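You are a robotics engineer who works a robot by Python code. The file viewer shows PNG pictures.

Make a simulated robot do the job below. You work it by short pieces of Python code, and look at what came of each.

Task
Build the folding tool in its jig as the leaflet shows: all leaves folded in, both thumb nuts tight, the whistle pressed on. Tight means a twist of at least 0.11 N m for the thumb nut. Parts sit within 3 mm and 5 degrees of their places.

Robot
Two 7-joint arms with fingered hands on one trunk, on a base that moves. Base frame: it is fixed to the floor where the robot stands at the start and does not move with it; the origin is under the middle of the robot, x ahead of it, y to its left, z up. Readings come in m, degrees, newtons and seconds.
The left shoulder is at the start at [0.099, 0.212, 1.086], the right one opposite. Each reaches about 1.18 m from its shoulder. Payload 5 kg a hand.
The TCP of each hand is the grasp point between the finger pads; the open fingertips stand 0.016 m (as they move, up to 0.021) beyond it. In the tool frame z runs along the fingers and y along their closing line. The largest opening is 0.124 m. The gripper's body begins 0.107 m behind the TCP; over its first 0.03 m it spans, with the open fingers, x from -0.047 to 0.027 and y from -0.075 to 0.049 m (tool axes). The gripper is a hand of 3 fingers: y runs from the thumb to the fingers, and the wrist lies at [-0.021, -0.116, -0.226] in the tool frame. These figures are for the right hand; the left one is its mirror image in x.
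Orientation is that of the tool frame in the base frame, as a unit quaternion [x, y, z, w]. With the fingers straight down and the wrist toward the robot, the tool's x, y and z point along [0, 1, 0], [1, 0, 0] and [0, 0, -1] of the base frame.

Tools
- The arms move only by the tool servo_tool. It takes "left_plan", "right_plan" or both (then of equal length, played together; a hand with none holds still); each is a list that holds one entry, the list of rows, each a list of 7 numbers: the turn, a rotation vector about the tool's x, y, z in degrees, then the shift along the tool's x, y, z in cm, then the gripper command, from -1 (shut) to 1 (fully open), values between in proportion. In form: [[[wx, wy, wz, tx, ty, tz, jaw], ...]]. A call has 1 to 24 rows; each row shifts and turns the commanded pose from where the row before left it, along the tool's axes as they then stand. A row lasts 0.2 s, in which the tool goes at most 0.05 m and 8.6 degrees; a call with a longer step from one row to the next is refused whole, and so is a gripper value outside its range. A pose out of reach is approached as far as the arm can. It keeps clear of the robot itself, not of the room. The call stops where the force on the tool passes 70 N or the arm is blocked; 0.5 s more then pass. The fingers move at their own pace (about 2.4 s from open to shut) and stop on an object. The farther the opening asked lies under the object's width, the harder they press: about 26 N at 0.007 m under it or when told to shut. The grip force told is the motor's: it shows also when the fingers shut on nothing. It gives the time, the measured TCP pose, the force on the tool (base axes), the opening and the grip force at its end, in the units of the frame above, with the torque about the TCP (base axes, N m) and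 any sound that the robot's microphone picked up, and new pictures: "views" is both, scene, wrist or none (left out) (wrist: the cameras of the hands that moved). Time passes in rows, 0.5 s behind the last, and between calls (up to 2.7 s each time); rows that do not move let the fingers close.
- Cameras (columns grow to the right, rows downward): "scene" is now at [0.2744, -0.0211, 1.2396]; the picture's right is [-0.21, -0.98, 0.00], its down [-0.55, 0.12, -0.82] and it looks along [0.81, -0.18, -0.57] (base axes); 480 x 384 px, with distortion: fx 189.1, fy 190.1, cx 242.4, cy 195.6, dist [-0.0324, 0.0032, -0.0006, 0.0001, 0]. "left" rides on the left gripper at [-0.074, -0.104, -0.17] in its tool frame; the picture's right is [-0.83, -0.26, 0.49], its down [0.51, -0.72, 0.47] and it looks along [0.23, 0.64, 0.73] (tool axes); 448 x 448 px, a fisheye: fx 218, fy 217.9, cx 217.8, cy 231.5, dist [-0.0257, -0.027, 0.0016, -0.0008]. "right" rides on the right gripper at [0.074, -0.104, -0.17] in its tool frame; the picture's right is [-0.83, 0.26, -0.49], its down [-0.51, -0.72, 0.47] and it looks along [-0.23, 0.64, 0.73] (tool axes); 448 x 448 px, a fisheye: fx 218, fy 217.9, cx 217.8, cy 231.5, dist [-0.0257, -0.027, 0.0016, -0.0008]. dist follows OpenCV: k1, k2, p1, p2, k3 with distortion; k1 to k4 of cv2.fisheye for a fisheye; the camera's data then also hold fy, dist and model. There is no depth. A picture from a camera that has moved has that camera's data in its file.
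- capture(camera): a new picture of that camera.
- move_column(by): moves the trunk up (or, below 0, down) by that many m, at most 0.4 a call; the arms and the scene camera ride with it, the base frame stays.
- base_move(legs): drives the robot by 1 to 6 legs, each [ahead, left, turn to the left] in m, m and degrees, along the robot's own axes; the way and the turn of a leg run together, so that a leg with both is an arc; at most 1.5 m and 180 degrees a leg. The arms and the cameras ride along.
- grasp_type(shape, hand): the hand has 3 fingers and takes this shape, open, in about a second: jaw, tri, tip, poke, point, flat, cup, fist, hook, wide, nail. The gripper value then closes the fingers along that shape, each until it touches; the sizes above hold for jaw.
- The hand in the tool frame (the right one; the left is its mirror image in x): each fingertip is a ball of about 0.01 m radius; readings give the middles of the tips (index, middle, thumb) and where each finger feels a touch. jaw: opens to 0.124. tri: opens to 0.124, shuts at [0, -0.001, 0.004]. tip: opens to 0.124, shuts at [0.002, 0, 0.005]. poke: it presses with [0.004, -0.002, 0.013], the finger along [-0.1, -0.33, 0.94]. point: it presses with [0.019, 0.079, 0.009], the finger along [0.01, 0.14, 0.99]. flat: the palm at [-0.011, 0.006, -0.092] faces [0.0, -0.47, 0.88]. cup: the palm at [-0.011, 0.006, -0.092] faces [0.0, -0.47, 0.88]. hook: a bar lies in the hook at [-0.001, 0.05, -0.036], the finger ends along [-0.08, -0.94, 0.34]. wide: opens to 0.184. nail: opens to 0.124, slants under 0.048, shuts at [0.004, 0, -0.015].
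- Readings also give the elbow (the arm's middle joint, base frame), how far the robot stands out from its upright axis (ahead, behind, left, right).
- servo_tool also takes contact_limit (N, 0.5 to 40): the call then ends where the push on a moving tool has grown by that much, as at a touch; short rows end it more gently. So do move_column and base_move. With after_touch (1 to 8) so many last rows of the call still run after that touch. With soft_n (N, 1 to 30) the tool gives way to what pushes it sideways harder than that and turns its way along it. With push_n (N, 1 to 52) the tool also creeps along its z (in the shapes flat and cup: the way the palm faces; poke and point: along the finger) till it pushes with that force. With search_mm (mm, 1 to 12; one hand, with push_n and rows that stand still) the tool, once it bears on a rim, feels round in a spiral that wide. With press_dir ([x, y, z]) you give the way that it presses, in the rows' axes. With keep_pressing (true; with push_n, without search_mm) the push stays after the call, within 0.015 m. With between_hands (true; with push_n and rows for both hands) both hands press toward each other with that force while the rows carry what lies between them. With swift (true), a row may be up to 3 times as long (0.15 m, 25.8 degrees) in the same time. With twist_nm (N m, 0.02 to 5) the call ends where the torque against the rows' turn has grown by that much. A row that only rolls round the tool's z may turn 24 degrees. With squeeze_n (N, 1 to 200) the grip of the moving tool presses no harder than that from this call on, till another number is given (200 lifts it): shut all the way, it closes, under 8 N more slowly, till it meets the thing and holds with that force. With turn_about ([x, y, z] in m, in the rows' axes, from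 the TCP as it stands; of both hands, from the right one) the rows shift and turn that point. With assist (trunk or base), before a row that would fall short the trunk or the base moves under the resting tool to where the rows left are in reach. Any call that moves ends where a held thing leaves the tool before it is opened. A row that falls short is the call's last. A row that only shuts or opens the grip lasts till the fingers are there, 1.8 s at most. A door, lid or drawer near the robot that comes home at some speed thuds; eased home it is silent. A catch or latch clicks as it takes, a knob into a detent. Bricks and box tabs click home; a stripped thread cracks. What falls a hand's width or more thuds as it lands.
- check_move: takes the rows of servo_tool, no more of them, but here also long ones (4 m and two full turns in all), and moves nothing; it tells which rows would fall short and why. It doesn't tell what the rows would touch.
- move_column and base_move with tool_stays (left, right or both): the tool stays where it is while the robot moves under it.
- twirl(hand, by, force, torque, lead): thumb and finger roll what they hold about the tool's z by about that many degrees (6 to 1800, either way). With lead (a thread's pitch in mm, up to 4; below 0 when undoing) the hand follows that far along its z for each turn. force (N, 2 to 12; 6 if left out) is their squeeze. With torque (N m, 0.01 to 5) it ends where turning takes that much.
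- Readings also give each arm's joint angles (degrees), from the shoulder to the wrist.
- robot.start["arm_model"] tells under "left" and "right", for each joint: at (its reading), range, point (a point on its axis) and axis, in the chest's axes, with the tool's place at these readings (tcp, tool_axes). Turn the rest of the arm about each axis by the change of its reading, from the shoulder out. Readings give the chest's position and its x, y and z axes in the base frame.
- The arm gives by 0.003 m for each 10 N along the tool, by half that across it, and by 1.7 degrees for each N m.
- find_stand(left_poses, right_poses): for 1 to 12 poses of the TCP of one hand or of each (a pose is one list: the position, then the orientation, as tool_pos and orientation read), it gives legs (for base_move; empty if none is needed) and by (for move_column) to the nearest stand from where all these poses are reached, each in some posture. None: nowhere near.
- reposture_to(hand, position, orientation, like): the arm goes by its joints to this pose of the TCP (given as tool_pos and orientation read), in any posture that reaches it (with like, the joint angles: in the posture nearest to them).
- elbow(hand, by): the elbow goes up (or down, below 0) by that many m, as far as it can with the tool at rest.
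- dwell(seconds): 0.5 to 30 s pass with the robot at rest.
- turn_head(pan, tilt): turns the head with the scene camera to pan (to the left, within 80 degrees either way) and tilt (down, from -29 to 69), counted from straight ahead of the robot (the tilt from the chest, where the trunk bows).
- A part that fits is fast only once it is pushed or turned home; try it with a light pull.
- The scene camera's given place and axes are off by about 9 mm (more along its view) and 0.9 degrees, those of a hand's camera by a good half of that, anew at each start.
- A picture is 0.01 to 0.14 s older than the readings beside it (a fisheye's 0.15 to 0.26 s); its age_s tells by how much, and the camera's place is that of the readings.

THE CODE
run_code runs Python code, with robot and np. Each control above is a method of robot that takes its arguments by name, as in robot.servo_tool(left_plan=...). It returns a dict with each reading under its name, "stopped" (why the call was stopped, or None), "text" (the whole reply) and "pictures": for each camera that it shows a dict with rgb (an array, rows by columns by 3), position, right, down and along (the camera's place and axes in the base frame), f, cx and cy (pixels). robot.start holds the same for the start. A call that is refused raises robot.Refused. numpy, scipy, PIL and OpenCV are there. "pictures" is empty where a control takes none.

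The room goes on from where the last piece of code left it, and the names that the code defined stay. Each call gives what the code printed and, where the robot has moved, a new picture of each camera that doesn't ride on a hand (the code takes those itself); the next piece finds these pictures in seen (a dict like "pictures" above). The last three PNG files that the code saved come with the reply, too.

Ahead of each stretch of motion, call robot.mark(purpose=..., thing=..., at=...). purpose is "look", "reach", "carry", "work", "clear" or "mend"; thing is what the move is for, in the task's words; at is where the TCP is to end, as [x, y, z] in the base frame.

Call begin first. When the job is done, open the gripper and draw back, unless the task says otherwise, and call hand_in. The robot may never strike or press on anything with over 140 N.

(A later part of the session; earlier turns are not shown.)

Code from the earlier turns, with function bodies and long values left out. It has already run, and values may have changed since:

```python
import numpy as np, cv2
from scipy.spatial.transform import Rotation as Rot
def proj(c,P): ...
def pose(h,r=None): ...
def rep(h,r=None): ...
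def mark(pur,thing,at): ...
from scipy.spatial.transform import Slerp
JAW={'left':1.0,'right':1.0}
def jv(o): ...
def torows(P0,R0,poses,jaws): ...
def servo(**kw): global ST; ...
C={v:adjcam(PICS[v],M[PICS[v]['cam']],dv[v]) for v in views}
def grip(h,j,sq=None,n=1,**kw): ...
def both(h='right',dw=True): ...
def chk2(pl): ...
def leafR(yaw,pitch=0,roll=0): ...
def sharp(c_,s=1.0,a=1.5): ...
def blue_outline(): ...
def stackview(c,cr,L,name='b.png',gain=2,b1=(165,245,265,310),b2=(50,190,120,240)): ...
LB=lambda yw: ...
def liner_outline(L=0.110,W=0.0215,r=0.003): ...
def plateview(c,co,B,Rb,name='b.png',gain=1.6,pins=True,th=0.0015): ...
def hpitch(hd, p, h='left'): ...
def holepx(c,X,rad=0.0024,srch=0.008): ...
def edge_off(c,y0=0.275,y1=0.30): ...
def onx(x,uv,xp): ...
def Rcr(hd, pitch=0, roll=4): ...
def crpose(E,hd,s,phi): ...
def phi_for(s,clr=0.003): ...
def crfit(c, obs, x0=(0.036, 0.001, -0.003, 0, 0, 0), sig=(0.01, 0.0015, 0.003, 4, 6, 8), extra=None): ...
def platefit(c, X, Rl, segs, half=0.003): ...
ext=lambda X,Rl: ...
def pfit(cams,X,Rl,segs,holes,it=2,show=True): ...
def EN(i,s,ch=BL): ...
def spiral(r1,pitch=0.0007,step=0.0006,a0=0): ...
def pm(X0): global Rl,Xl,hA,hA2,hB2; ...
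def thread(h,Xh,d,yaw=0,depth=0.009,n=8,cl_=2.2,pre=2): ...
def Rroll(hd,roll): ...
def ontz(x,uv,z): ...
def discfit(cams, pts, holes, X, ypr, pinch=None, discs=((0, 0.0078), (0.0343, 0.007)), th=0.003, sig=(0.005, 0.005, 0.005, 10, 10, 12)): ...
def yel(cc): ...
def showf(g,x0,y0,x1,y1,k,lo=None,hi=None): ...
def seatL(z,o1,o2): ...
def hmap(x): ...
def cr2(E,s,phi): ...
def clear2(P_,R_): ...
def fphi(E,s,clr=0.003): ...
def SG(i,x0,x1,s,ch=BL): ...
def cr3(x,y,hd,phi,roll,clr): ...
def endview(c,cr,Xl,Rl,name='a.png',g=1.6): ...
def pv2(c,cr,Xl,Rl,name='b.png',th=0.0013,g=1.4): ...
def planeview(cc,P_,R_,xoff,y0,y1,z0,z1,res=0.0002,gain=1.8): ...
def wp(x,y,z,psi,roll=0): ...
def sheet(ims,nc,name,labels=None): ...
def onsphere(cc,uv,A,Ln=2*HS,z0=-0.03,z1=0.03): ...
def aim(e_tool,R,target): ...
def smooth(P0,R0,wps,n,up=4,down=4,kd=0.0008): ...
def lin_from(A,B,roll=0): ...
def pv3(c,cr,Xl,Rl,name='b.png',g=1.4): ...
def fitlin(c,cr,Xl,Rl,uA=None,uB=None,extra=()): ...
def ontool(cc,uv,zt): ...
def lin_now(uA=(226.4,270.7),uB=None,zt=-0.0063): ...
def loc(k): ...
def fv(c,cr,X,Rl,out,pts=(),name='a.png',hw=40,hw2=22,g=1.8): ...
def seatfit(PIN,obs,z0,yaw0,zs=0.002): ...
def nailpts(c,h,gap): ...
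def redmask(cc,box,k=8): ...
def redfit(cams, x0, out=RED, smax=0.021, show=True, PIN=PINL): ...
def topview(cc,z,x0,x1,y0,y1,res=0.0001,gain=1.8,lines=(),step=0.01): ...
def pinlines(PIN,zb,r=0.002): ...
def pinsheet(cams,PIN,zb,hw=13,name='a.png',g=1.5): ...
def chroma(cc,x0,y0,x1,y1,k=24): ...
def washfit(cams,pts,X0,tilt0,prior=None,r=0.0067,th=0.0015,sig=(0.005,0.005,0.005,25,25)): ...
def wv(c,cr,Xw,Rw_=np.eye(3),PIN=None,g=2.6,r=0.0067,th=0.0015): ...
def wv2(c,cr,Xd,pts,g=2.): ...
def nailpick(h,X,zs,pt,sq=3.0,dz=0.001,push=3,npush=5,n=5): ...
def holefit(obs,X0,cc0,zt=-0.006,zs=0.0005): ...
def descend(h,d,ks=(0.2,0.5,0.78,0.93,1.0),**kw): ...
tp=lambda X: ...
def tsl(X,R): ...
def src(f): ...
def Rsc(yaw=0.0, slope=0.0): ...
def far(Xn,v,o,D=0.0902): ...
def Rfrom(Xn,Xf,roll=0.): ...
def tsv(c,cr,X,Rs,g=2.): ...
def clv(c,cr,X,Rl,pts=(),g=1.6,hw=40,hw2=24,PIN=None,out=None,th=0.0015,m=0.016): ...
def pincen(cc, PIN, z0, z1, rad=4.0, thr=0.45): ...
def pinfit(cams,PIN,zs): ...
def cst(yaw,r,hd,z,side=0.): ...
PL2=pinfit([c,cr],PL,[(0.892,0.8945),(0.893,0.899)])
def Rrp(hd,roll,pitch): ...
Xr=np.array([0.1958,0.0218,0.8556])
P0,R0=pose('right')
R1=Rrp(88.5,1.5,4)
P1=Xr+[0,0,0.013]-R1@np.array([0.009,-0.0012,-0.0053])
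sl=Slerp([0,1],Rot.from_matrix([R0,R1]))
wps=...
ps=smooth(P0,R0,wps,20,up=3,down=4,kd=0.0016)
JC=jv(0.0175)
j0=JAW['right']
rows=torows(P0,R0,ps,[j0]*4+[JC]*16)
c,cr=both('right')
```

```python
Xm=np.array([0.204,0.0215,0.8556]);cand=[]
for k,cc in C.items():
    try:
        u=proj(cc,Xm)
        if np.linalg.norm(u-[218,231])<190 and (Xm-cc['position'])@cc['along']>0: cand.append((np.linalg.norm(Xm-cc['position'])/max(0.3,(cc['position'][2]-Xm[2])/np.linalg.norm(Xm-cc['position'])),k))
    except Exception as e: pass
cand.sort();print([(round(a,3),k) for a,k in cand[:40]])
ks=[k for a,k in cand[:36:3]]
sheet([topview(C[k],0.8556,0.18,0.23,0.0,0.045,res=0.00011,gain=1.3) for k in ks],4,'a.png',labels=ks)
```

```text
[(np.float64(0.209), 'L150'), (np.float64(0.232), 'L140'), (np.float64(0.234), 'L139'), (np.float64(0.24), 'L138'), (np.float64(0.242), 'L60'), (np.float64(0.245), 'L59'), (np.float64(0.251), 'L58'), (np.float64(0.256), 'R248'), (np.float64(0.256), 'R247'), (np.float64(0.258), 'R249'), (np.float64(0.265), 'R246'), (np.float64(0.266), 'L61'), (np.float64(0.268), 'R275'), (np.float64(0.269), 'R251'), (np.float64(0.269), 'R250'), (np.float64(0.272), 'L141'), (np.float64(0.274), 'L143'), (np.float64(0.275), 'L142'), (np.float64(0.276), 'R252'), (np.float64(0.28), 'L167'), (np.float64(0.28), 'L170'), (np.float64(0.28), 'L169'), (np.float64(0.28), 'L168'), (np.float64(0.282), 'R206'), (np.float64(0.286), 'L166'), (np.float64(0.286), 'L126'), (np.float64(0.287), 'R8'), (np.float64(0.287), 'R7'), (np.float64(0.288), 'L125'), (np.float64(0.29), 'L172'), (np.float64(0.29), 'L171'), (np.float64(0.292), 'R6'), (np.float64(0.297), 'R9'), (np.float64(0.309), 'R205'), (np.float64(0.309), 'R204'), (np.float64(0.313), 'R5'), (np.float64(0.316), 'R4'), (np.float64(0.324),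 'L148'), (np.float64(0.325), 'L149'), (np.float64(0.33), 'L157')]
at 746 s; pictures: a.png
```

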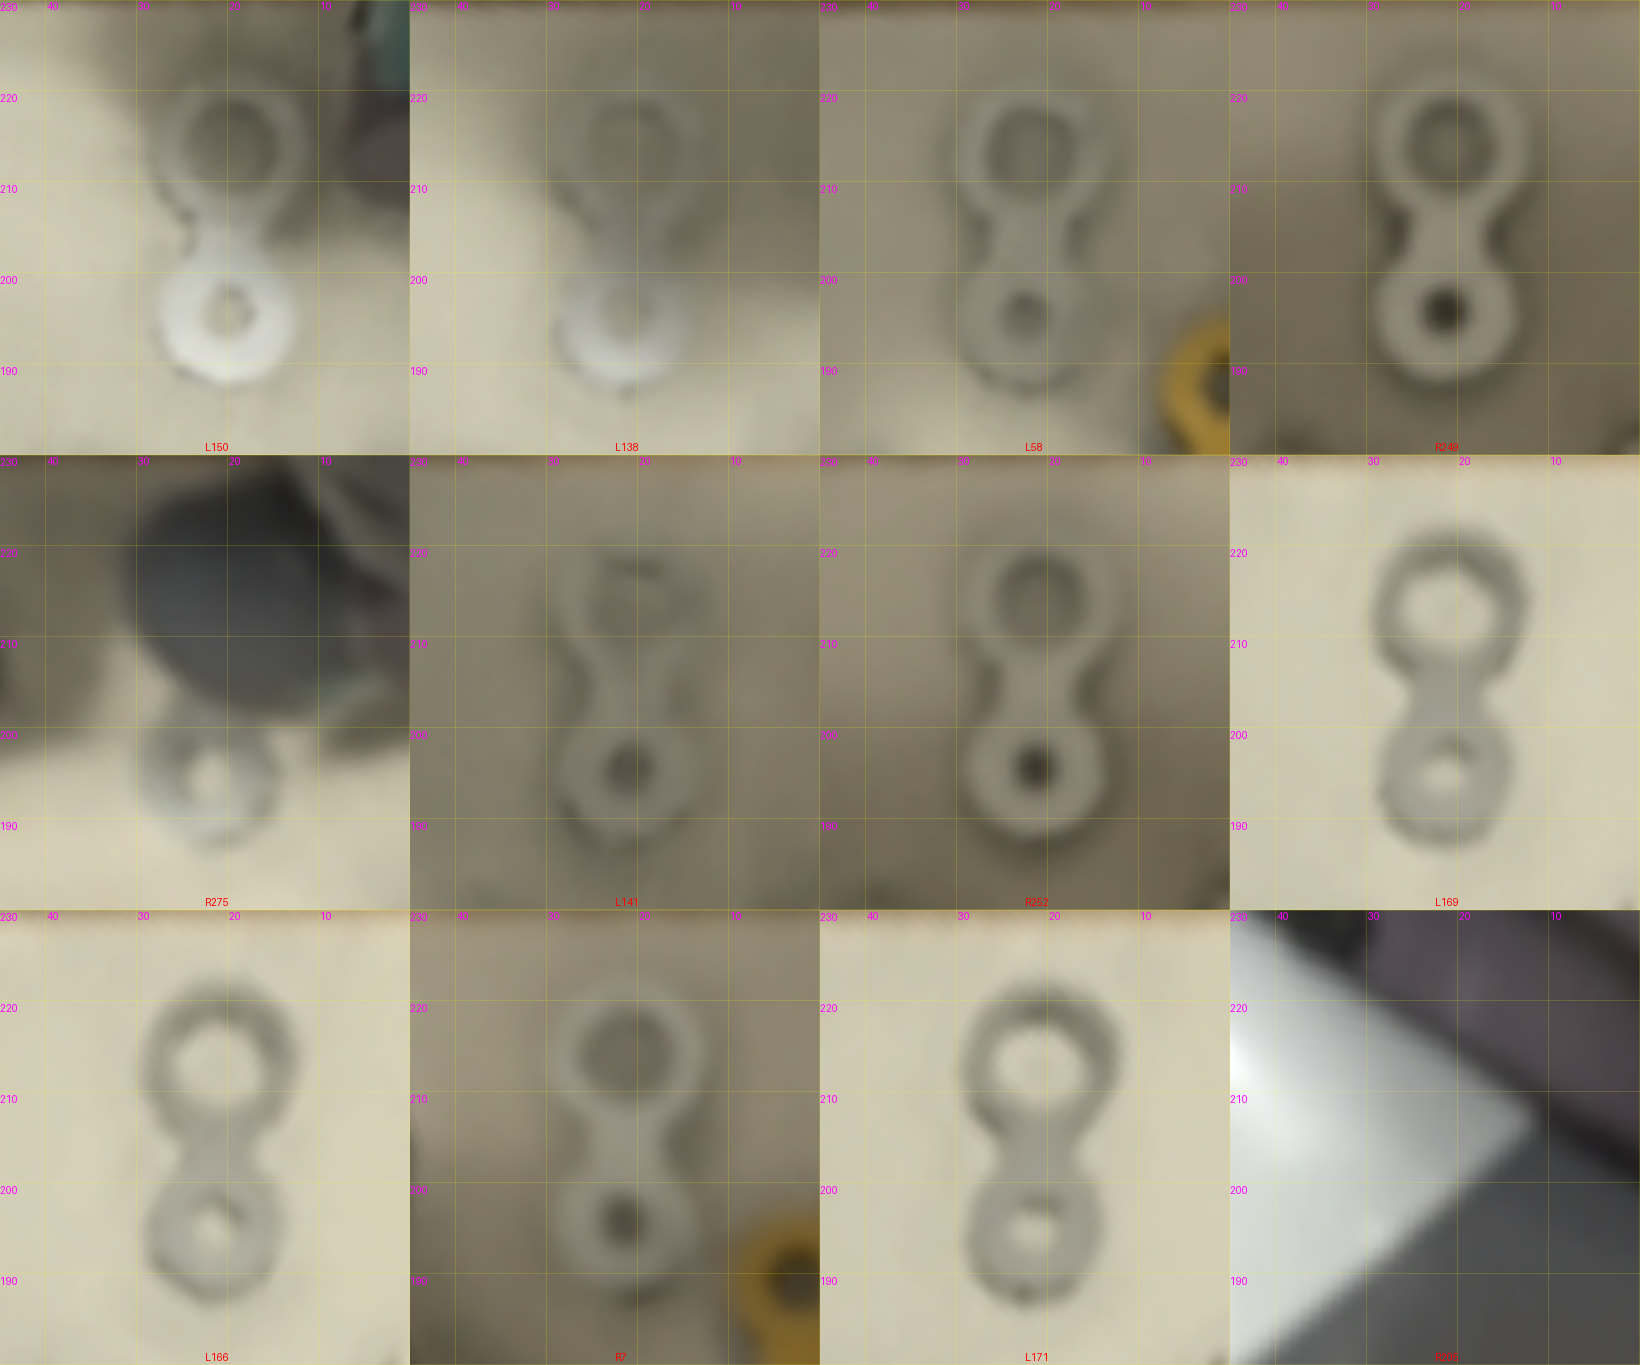

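```python
Xr=np.array([0.1949,0.0217,0.8556]);yawr=-1.5
def arc(cx,r,a0,a1): return [[cx+r*np.cos(a),r*np.sin(a),0] for a in np.radians(np.linspace(a0,a1,16))]
RGO=np.array(arc(0,0.0075,32,328)+arc(0.018,0.0083,-151,151)+arc(0,0.0075,32,33)[:1])
N=c['tcp']+c['Rt']@np.array([0.0113,-0.0012,-0.0052]);d=np.r_[Xr[:2]-N[:2],0.8502-c['tcp'][2]];print(d*1000)
mark('reach','silver ring',pose('right')[0]+d)
r=descend('right',d,contact_limit=2.5)
r=grip('right',JC,n=5,push_n=3.0)
c,cr=both('right',dw=False)
print(((Xr-c['tcp'])@c['Rt']).round(4))
def rgv(c,cr,X,Rl,**kw): clv(c,cr,X,Rl,out=RGO,**{**dict(g=1.8,m=0.008,hw=26,hw2=16),**kw})
rgv(c,cr,Xr,leafR(yawr))
```

```text
[  1.4125   0.5327 -14.4539]
right t 747.6 P [0.2049 0.0234 0.8502] hd 88.6 z [-0.069  0.022 -0.997] F [-0.5 -0.7  1.2] M [-0.019 -0.007  0.01 ] open 0.0161 g 0.1 q [94.8, 17.8, -64.2, 59.0, 95.3, -73.9, -56.0] stop None
right t 748.8 P [0.2046 0.0233 0.85  ] hd 88.6 z [-0.069  0.022 -0.997] F [ 0.3 -0.6  3.2] M [-0.041 -0.005  0.03 ] open 0.0179 g 0.0 q [94.8, 17.8, -64.2, 59.1, 95.3, -73.8, -56.0] stop None
   tips [[0.0044, 0.0189, -0.0151], [-0.0126, -0.0038, -0.0571], [0.0031, -0.0187, -0.017]] ['right_touch: [-, -, [-0.002, -0.0114, -0.0061]]']
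touch [None, None, [-0.002, -0.0114, -0.0061]] tips [[0.0044, 0.0189, -0.0151], [0.0031, -0.0187, -0.017]] open 0.0179 meanF [ 0.3 -0.4  2.7]
R276 leaf pts 26 rms 0.16 {'nutL': [-0.1, -0.2]} d [0.37 0.55 0.36] [-0.04  0.05 -0.02] tcp [0.2053 0.0235 0.8495]
L276 leaf pts 91 rms 0.09 {'jsL': [-0.2, -0.2], 'nutL': [0.1, -0.1]} d [ 1.08 -0.12 -0.14] [0.03 0.04 0.07] tcp [-0.001   0.2332  0.914 ]
[ 0.0108 -0.0019 -0.0054]
at 749 s; pictures: scene, a.png
```

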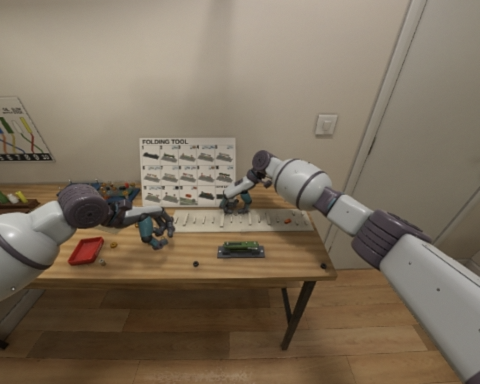

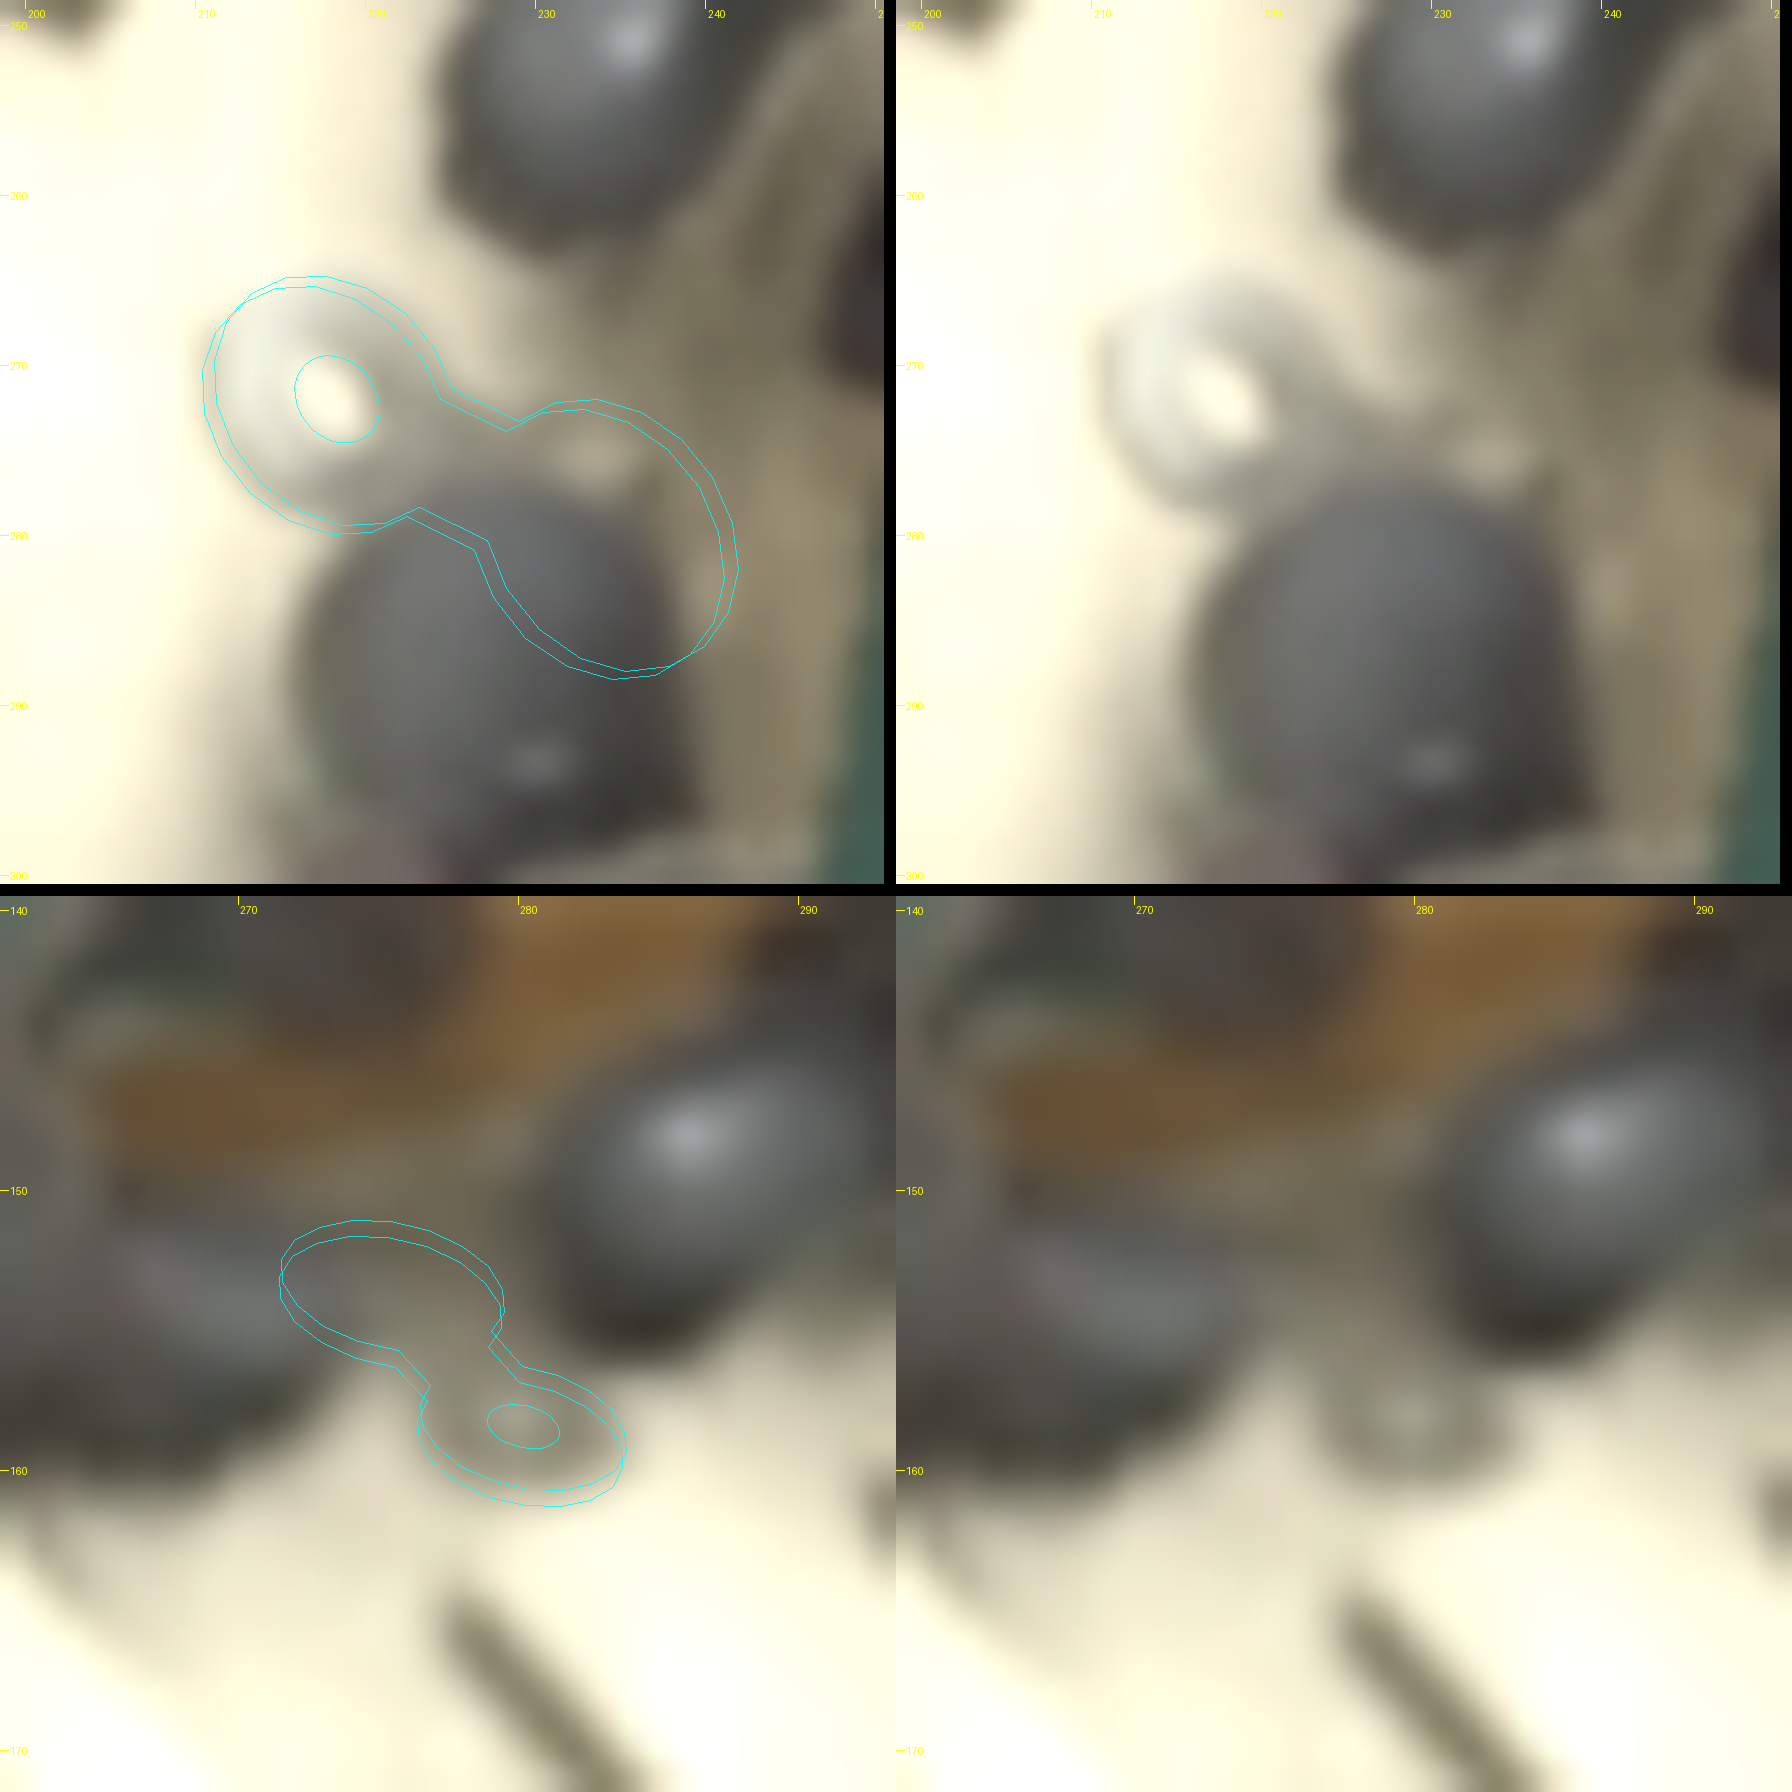

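```python
r=servo(right_plan=[[[0.8,0,0,0,-0.03,0,JC],[0.8,0,0,0,-0.03,0,JC],[0,0,0,0,0,0,JC],[0,0,0,0,0,0,JC]]],push_n=3.2);rep('right');print(r.get('right_touch'),r['right_fingertips'])
c,cr=both('right',dw=False)
print(((Xr-c['tcp'])@c['Rt']).round(4))
```

```text
right t 749.8 P [0.2046 0.0228 0.8504] hd 88.7 z [-0.07   0.004 -0.998] F [ 1.7 -0.5  3.5] M [ 0.007 -0.019 -0.04 ] open 0.0182 g 0.0 q [95.2, 17.7, -64.7, 59.1, 94.6, -74.1, -55.3] stop None
[None, None, [-0.0019, -0.0119, -0.0054]] [[0.0044, 0.0189, -0.0151], [-0.0126, -0.0038, -0.0571], [0.0034, -0.0196, -0.0159]]
touch [None, None, [-0.0019, -0.0119, -0.0054]] tips [[0.0044, 0.0189, -0.0151], [0.0034, -0.0196, -0.0159]] open 0.0182 meanF [ 0.4 -0.4  3.1]
R277 leaf pts 29 rms 0.17 {'nutL': [-0.1, -0.2]} d [ 0.65  0.68 -0.25] [-0.08  0.04 -0.06] tcp [0.2052 0.0228 0.8499]
L277 leaf pts 90 rms 0.09 {'jsL': [-0.2, -0.2], 'nutL': [0.0, -0.1]} d [ 1.18 -0.07 -0.24] [0.03 0.06 0.07] tcp [-0.0009  0.2332  0.9141]
[ 0.0106 -0.0014 -0.0049]
at 750 s; pictures: scene
```

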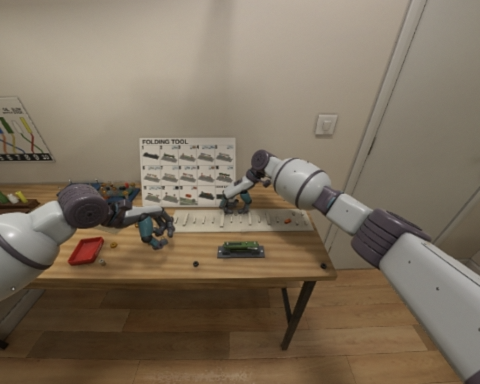

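```python
JC=jv(0.0115)
r=grip('right',JC,n=1,push_n=2.0)
r=grip('right',JC,n=4,push_n=3.2)
c,cr=both('right',dw=False)
print(((Xr-c['tcp'])@c['Rt']).round(4))
rgv(c,cr,Xr,leafR(yawr),hw2=24)
```

```text
right t 751.1 P [0.2066 0.024  0.8486] hd 88.5 z [-0.069 -0.    -0.998] F [0.3 1.1 0.1] M [ 0.002 -0.032 -0.03 ] open 0.0129 g 3.7 q [95.1, 17.7, -64.8, 59.2, 94.5, -74.2, -55.2] stop stopped in row 1 (right hand): the held thing left the tool; the commanded pose is now the measured one
   tips [[0.0062, 0.0144, -0.0163], [-0.0134, -0.0039, -0.0658], [0.0033, -0.0165, -0.0175]] []
right t 752.4 P [0.2039 0.0239 0.8502] hd 88.7 z [-0.068  0.004 -0.998] F [-0.3 -0.3  6.7] M [ 0.05   0.009 -0.01 ] open 0.0108 g 0.0 q [95.1, 17.7, -64.7, 59.1, 94.5, -74.2, -55.3] stop None
   tips [[0.0057, 0.0151, -0.0153], [-0.014, -0.0045, -0.057], [0.0023, -0.0161, -0.0159]] ['right_touch: [[0.0083, 0.0103, -0.0059], -, [-0.0025, -0.008, -0.0062]]']
touch [[0.0083, 0.0103, -0.0059], None, [-0.0025, -0.008, -0.0062]] tips [[0.0057, 0.0151, -0.0153], [0.0023, -0.0161, -0.0159]] open 0.0108 meanF [ 0.  -0.5  3.3]
R278 leaf pts 28 rms 0.14 {'nutL': [-0.1, -0.1]} d [ 0.87  0.25 -0.59] [-0.07  0.08 -0.05] tcp [0.2049 0.0229 0.8493]
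L278 leaf pts 91 rms 0.09 {'jsL': [-0.3, -0.2], 'nutL': [0.1, -0.1]} d [ 1.18 -0.18 -0.24] [0.04 0.03 0.07] tcp [-0.0011  0.2331  0.9142]
[ 0.0104 -0.0015 -0.0056]
at 752 s; pictures: scene, a.png
```

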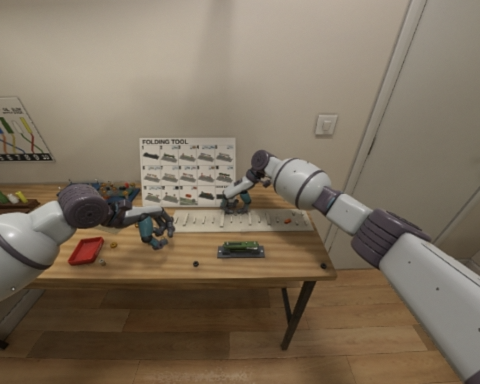

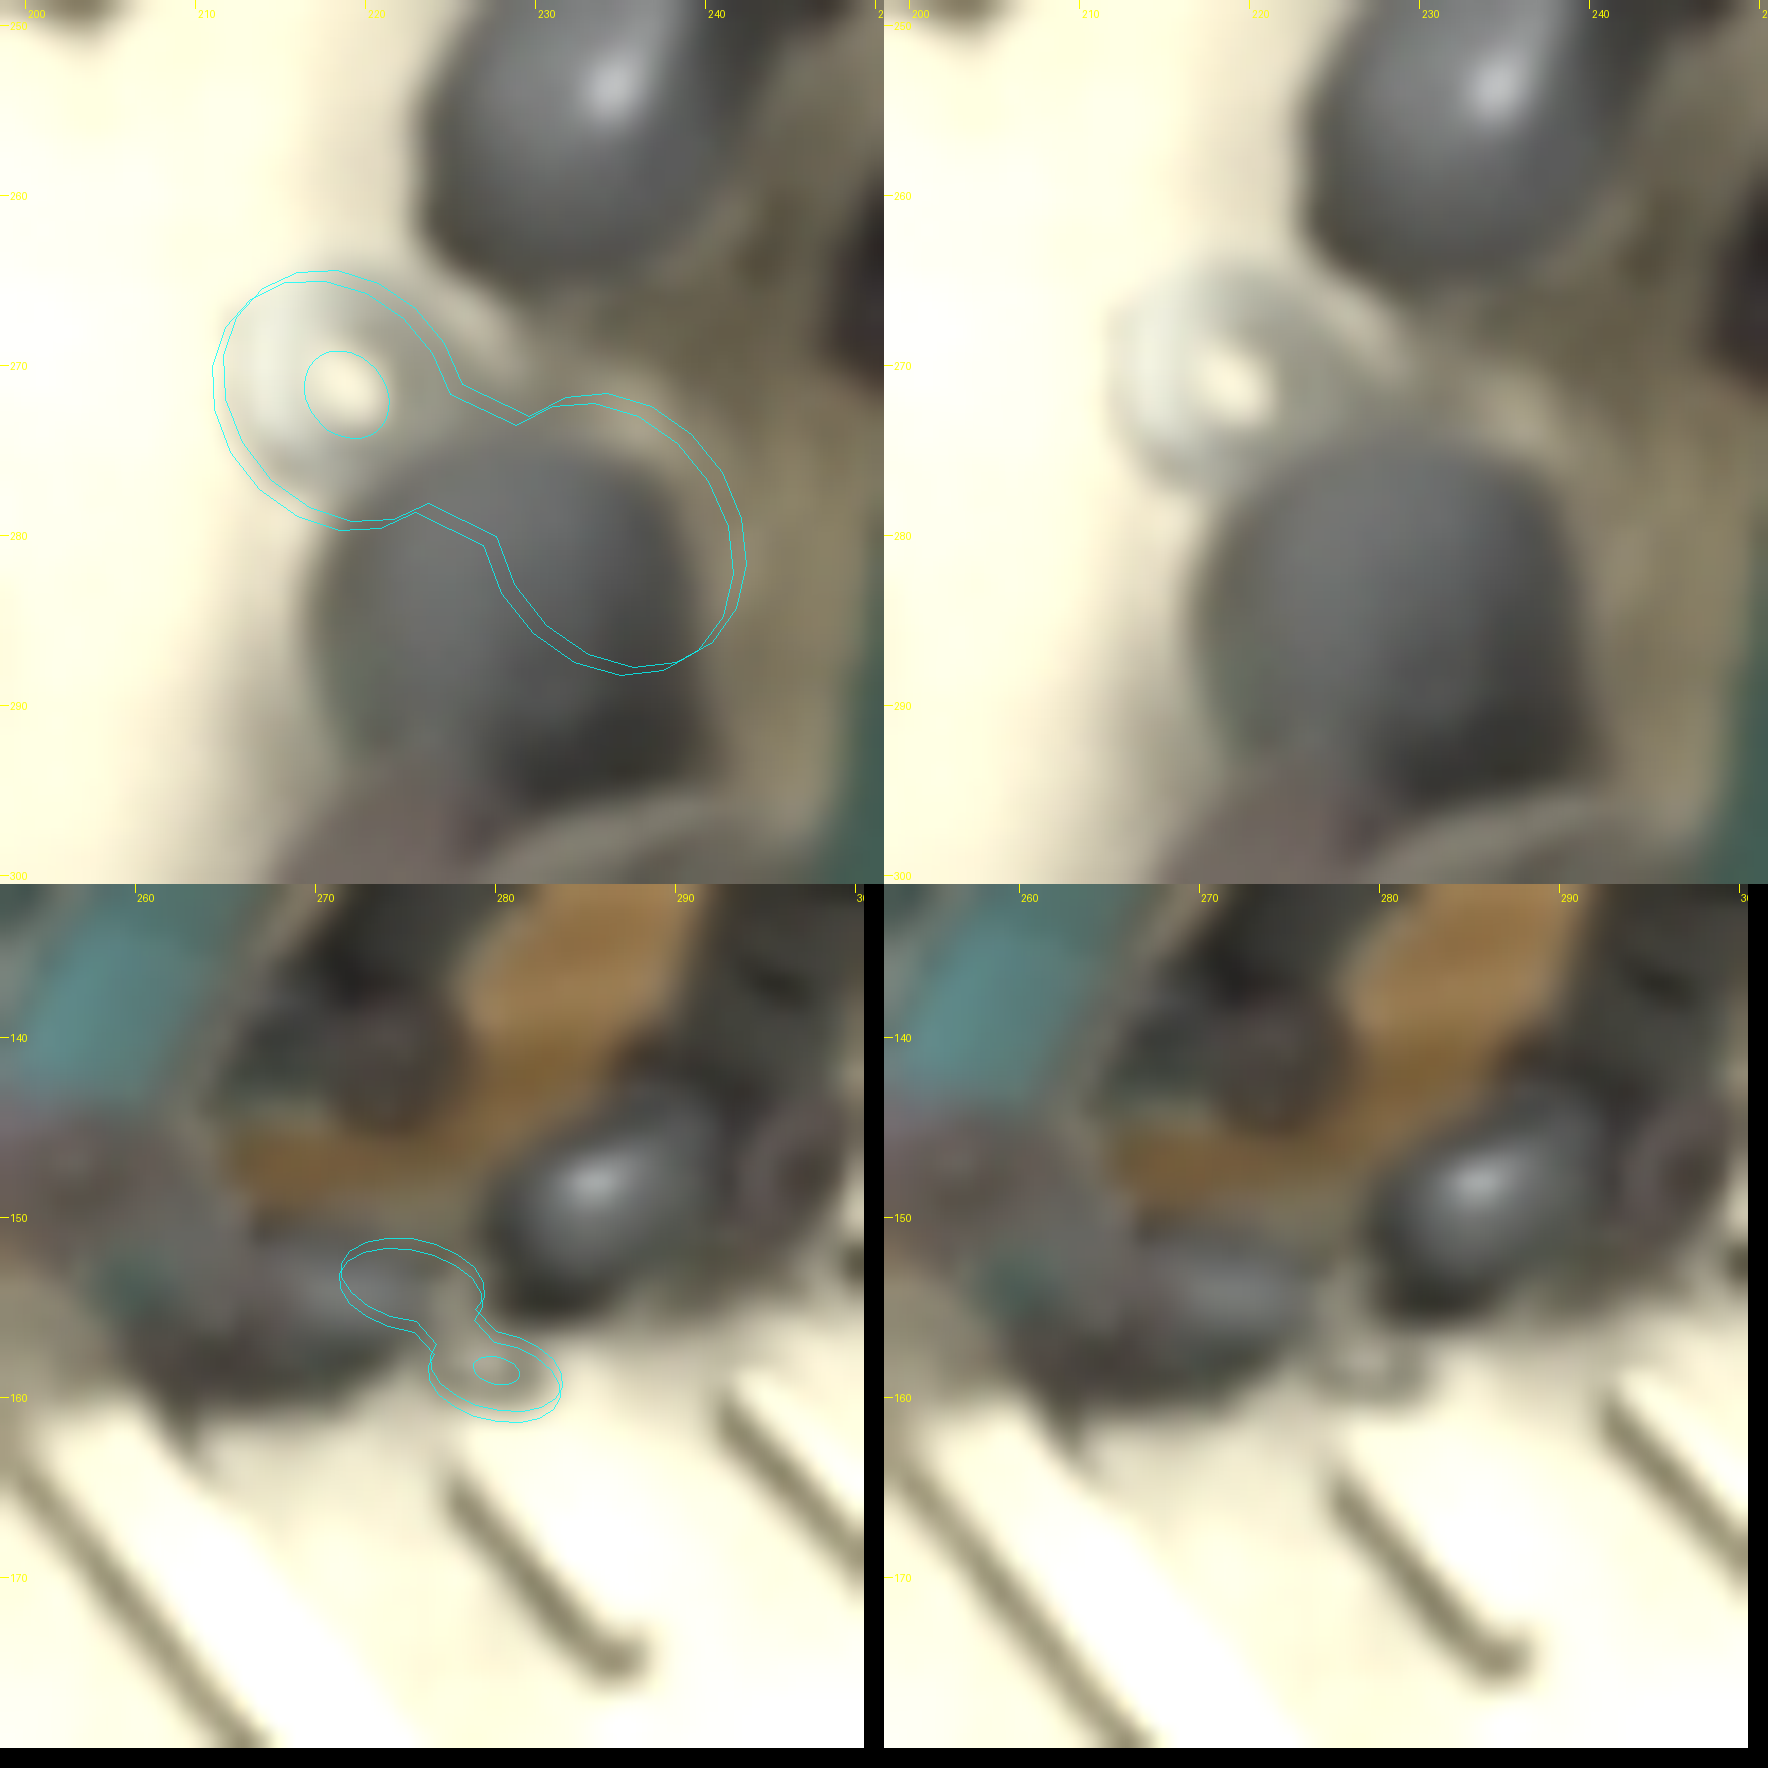

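```python
r=grip('right',-1,4.0,n=3,push_n=3.0)
c,cr=both('right',dw=False)
rgv(c,cr,Xr,leafR(yawr))
```

```text
right t 753.5 P [0.2039 0.0243 0.85  ] hd 88.7 z [-0.067  0.002 -0.998] F [ 1.  -0.5  1.6] M [-0.032 -0.002 -0.02 ] open 0.0074 g 4.4 q [95.1, 17.7, -64.7, 59.2, 94.4, -74.2, -55.2] stop None
   tips [[0.0063, 0.0131, -0.0149], [-0.0128, -0.0036, -0.0619], [0.0033, -0.0141, -0.0163]] ['right_touch: [[0.0092, 0.0071, -0.0057], -, [0.0051, -0.007, -0.0067]]']
touch [[0.0092, 0.0071, -0.0057], None, [0.0051, -0.007, -0.0067]] tips [[0.0063, 0.0131, -0.0149], [0.0033, -0.0141, -0.0163]] open 0.0074 meanF [0.4 0.2 3.6]
R279 leaf pts 27 rms 0.14 {'nutL': [-0.2, -0.1]} d [ 0.69 -0.18 -0.2 ] [-0.    0.12 -0.04] tcp [0.205  0.0235 0.8492]
L279 leaf pts 91 rms 0.09 {'jsL': [-0.2, -0.1], 'nutL': [0.1, -0.1]} d [ 1.18 -0.09 -0.35] [0.03 0.05 0.07] tcp [-0.0007  0.2332  0.914 ]
at 754 s; pictures: scene, a.png
```

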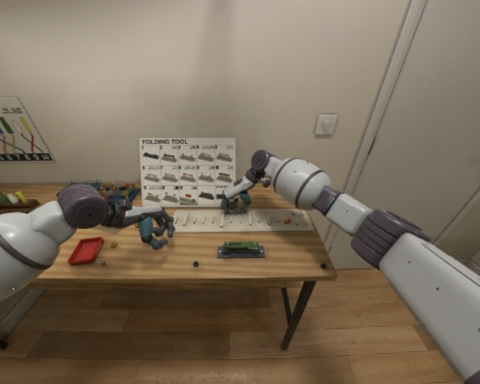

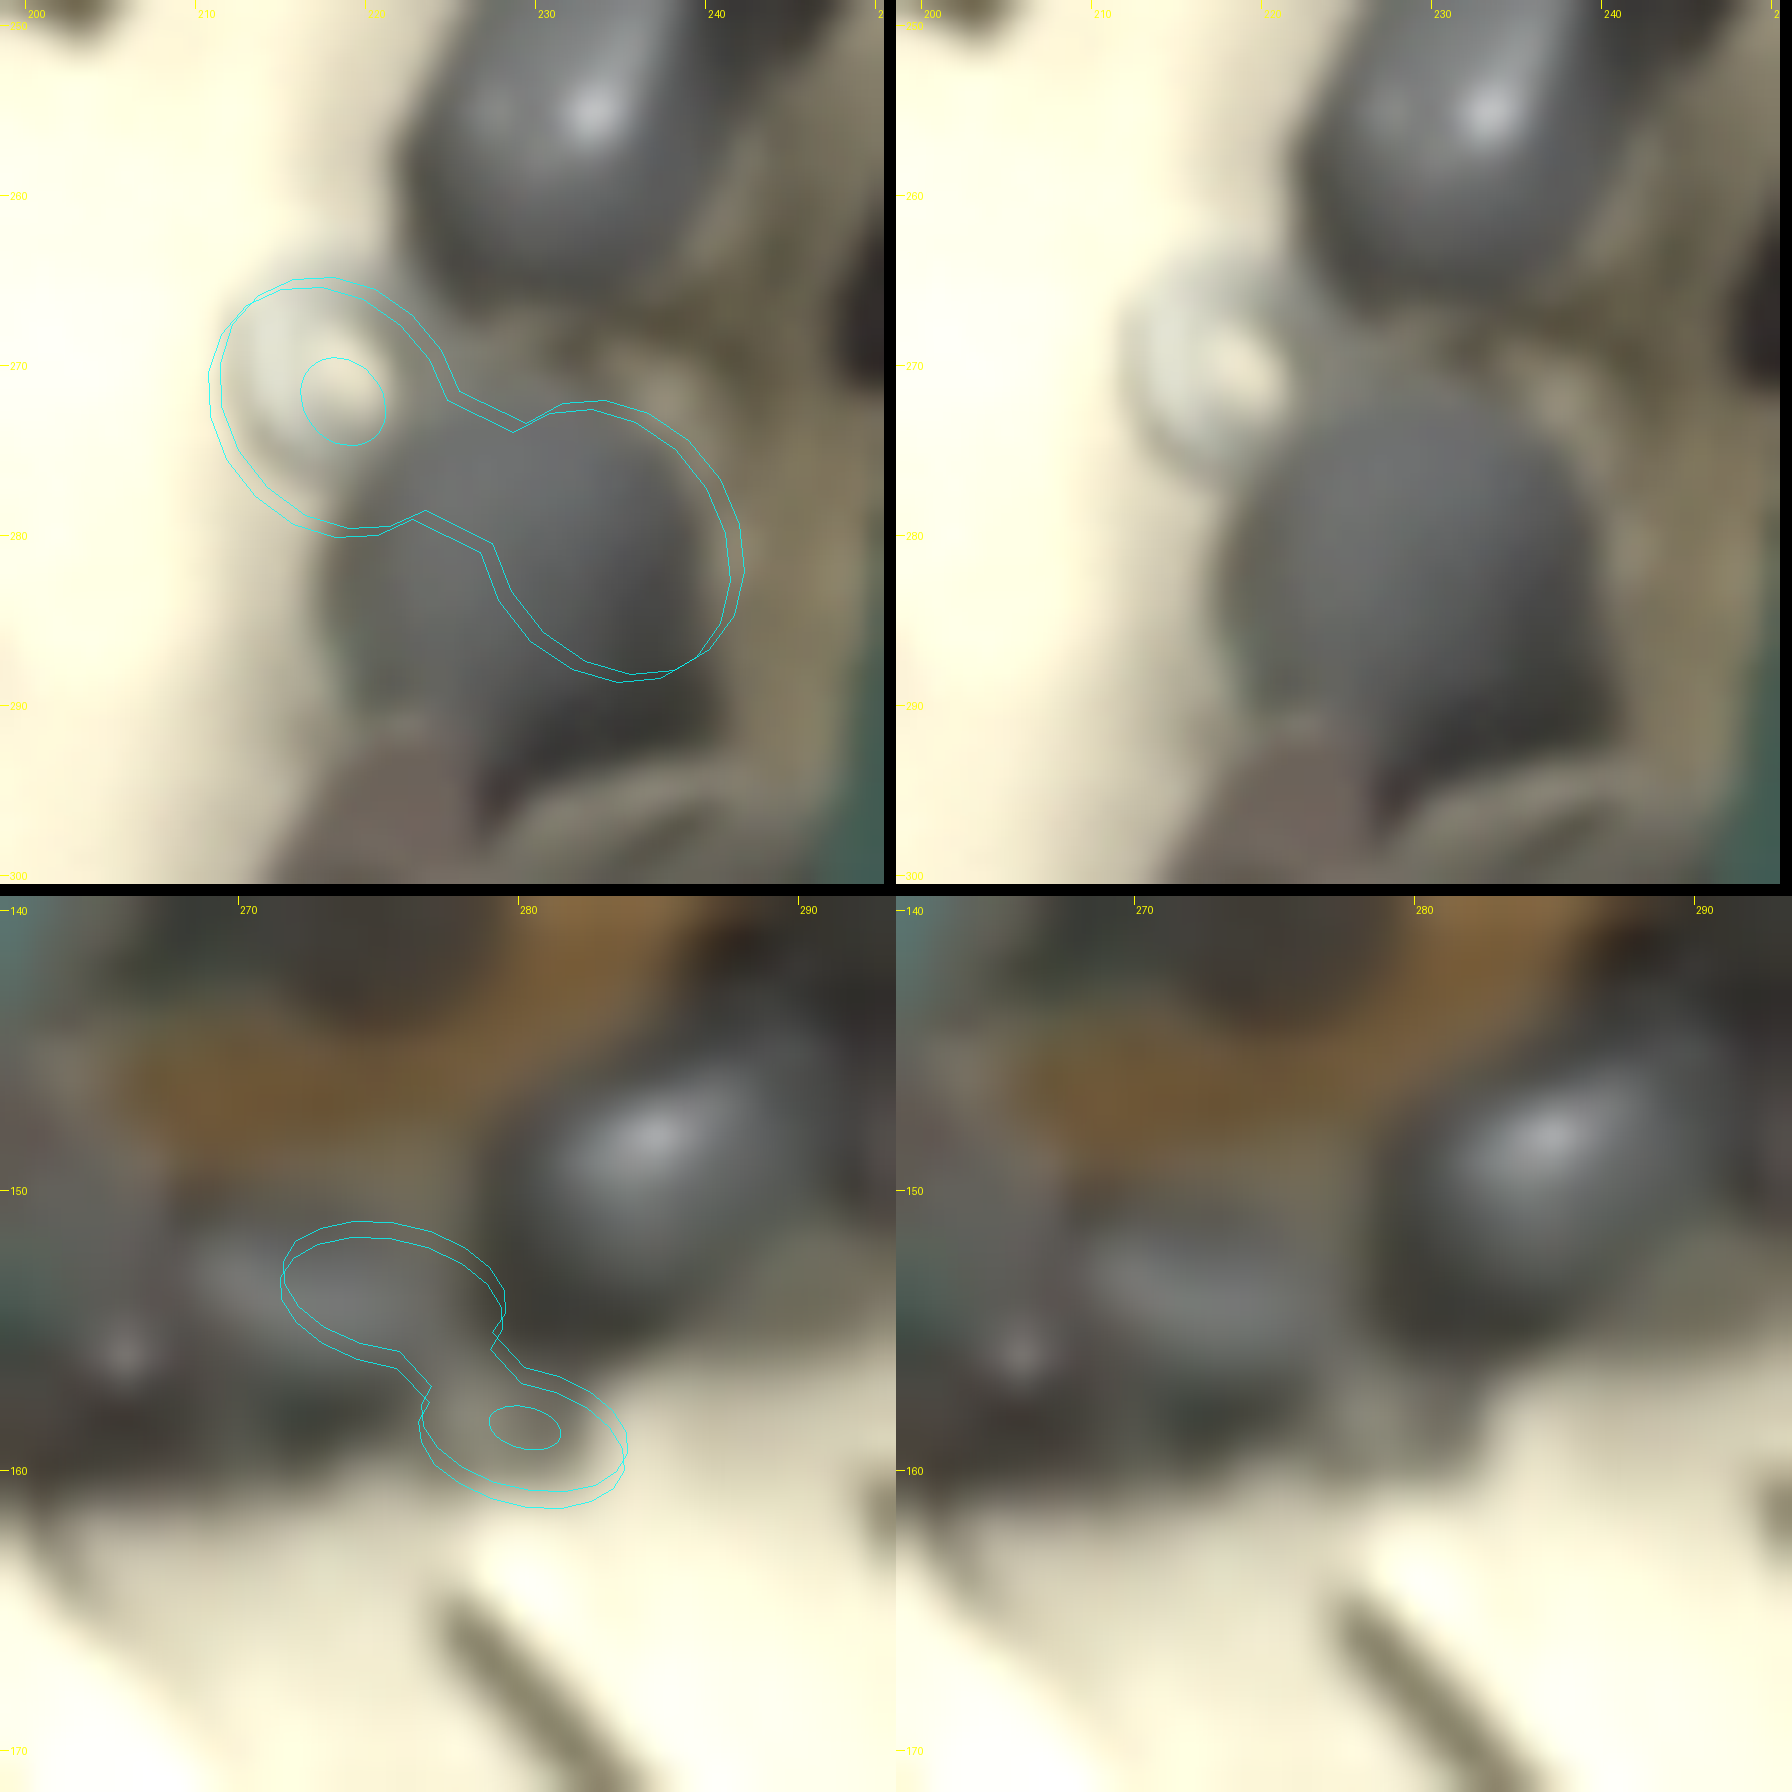

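```python
P0,R0=pose('right')
mark('carry','silver ring',P0+[0,0,0.012])
ps=[(P0+[0,0,z],R0) for z in(0.0015,0.0045,0.009,0.012)]
r=servo(right_plan=[torows(P0,R0,ps,[-1.]*4)],squeeze_n=3.4);rep('right')
c,cr=both('right')
Xc=c['tcp']+c['Rt']@np.array([0.0102,-0.0003,-0.0056])
rgv(c,cr,Xc,leafR(yawr))
```

```text
right t 754.8 P [0.2041 0.0227 0.8619] hd 88.7 z [-0.069  0.002 -0.998] F [0.  0.2 0.1] M [-0.007  0.019  0.   ] open 0.0044 g 3.4 q [95.6, 17.9, -64.3, 60.0, 94.4, -74.8, -54.3] stop None
touch [[0.009, 0.0071, -0.0041], None, [0.008, -0.0064, -0.0065]] tips [[0.0056, 0.0134, -0.0139], [0.003, -0.0134, -0.0165]] open 0.0044 meanF [ 0.1 -0.2  0.1]
R280 leaf pts 28 rms 0.18 {'nutL': [-0.1, -0.2]} d [-0.17  0.29 -0.2 ] [-0.06  0.05 -0.01] tcp [0.2052 0.0231 0.861 ]
L280 leaf pts 91 rms 0.09 {'jsL': [-0.2, -0.1], 'nutL': [0.1, -0.1]} d [ 1.07 -0.18 -0.23] [0.03 0.04 0.07] tcp [-0.0007  0.2333  0.9139]
at 755 s; pictures: scene, a.png
```

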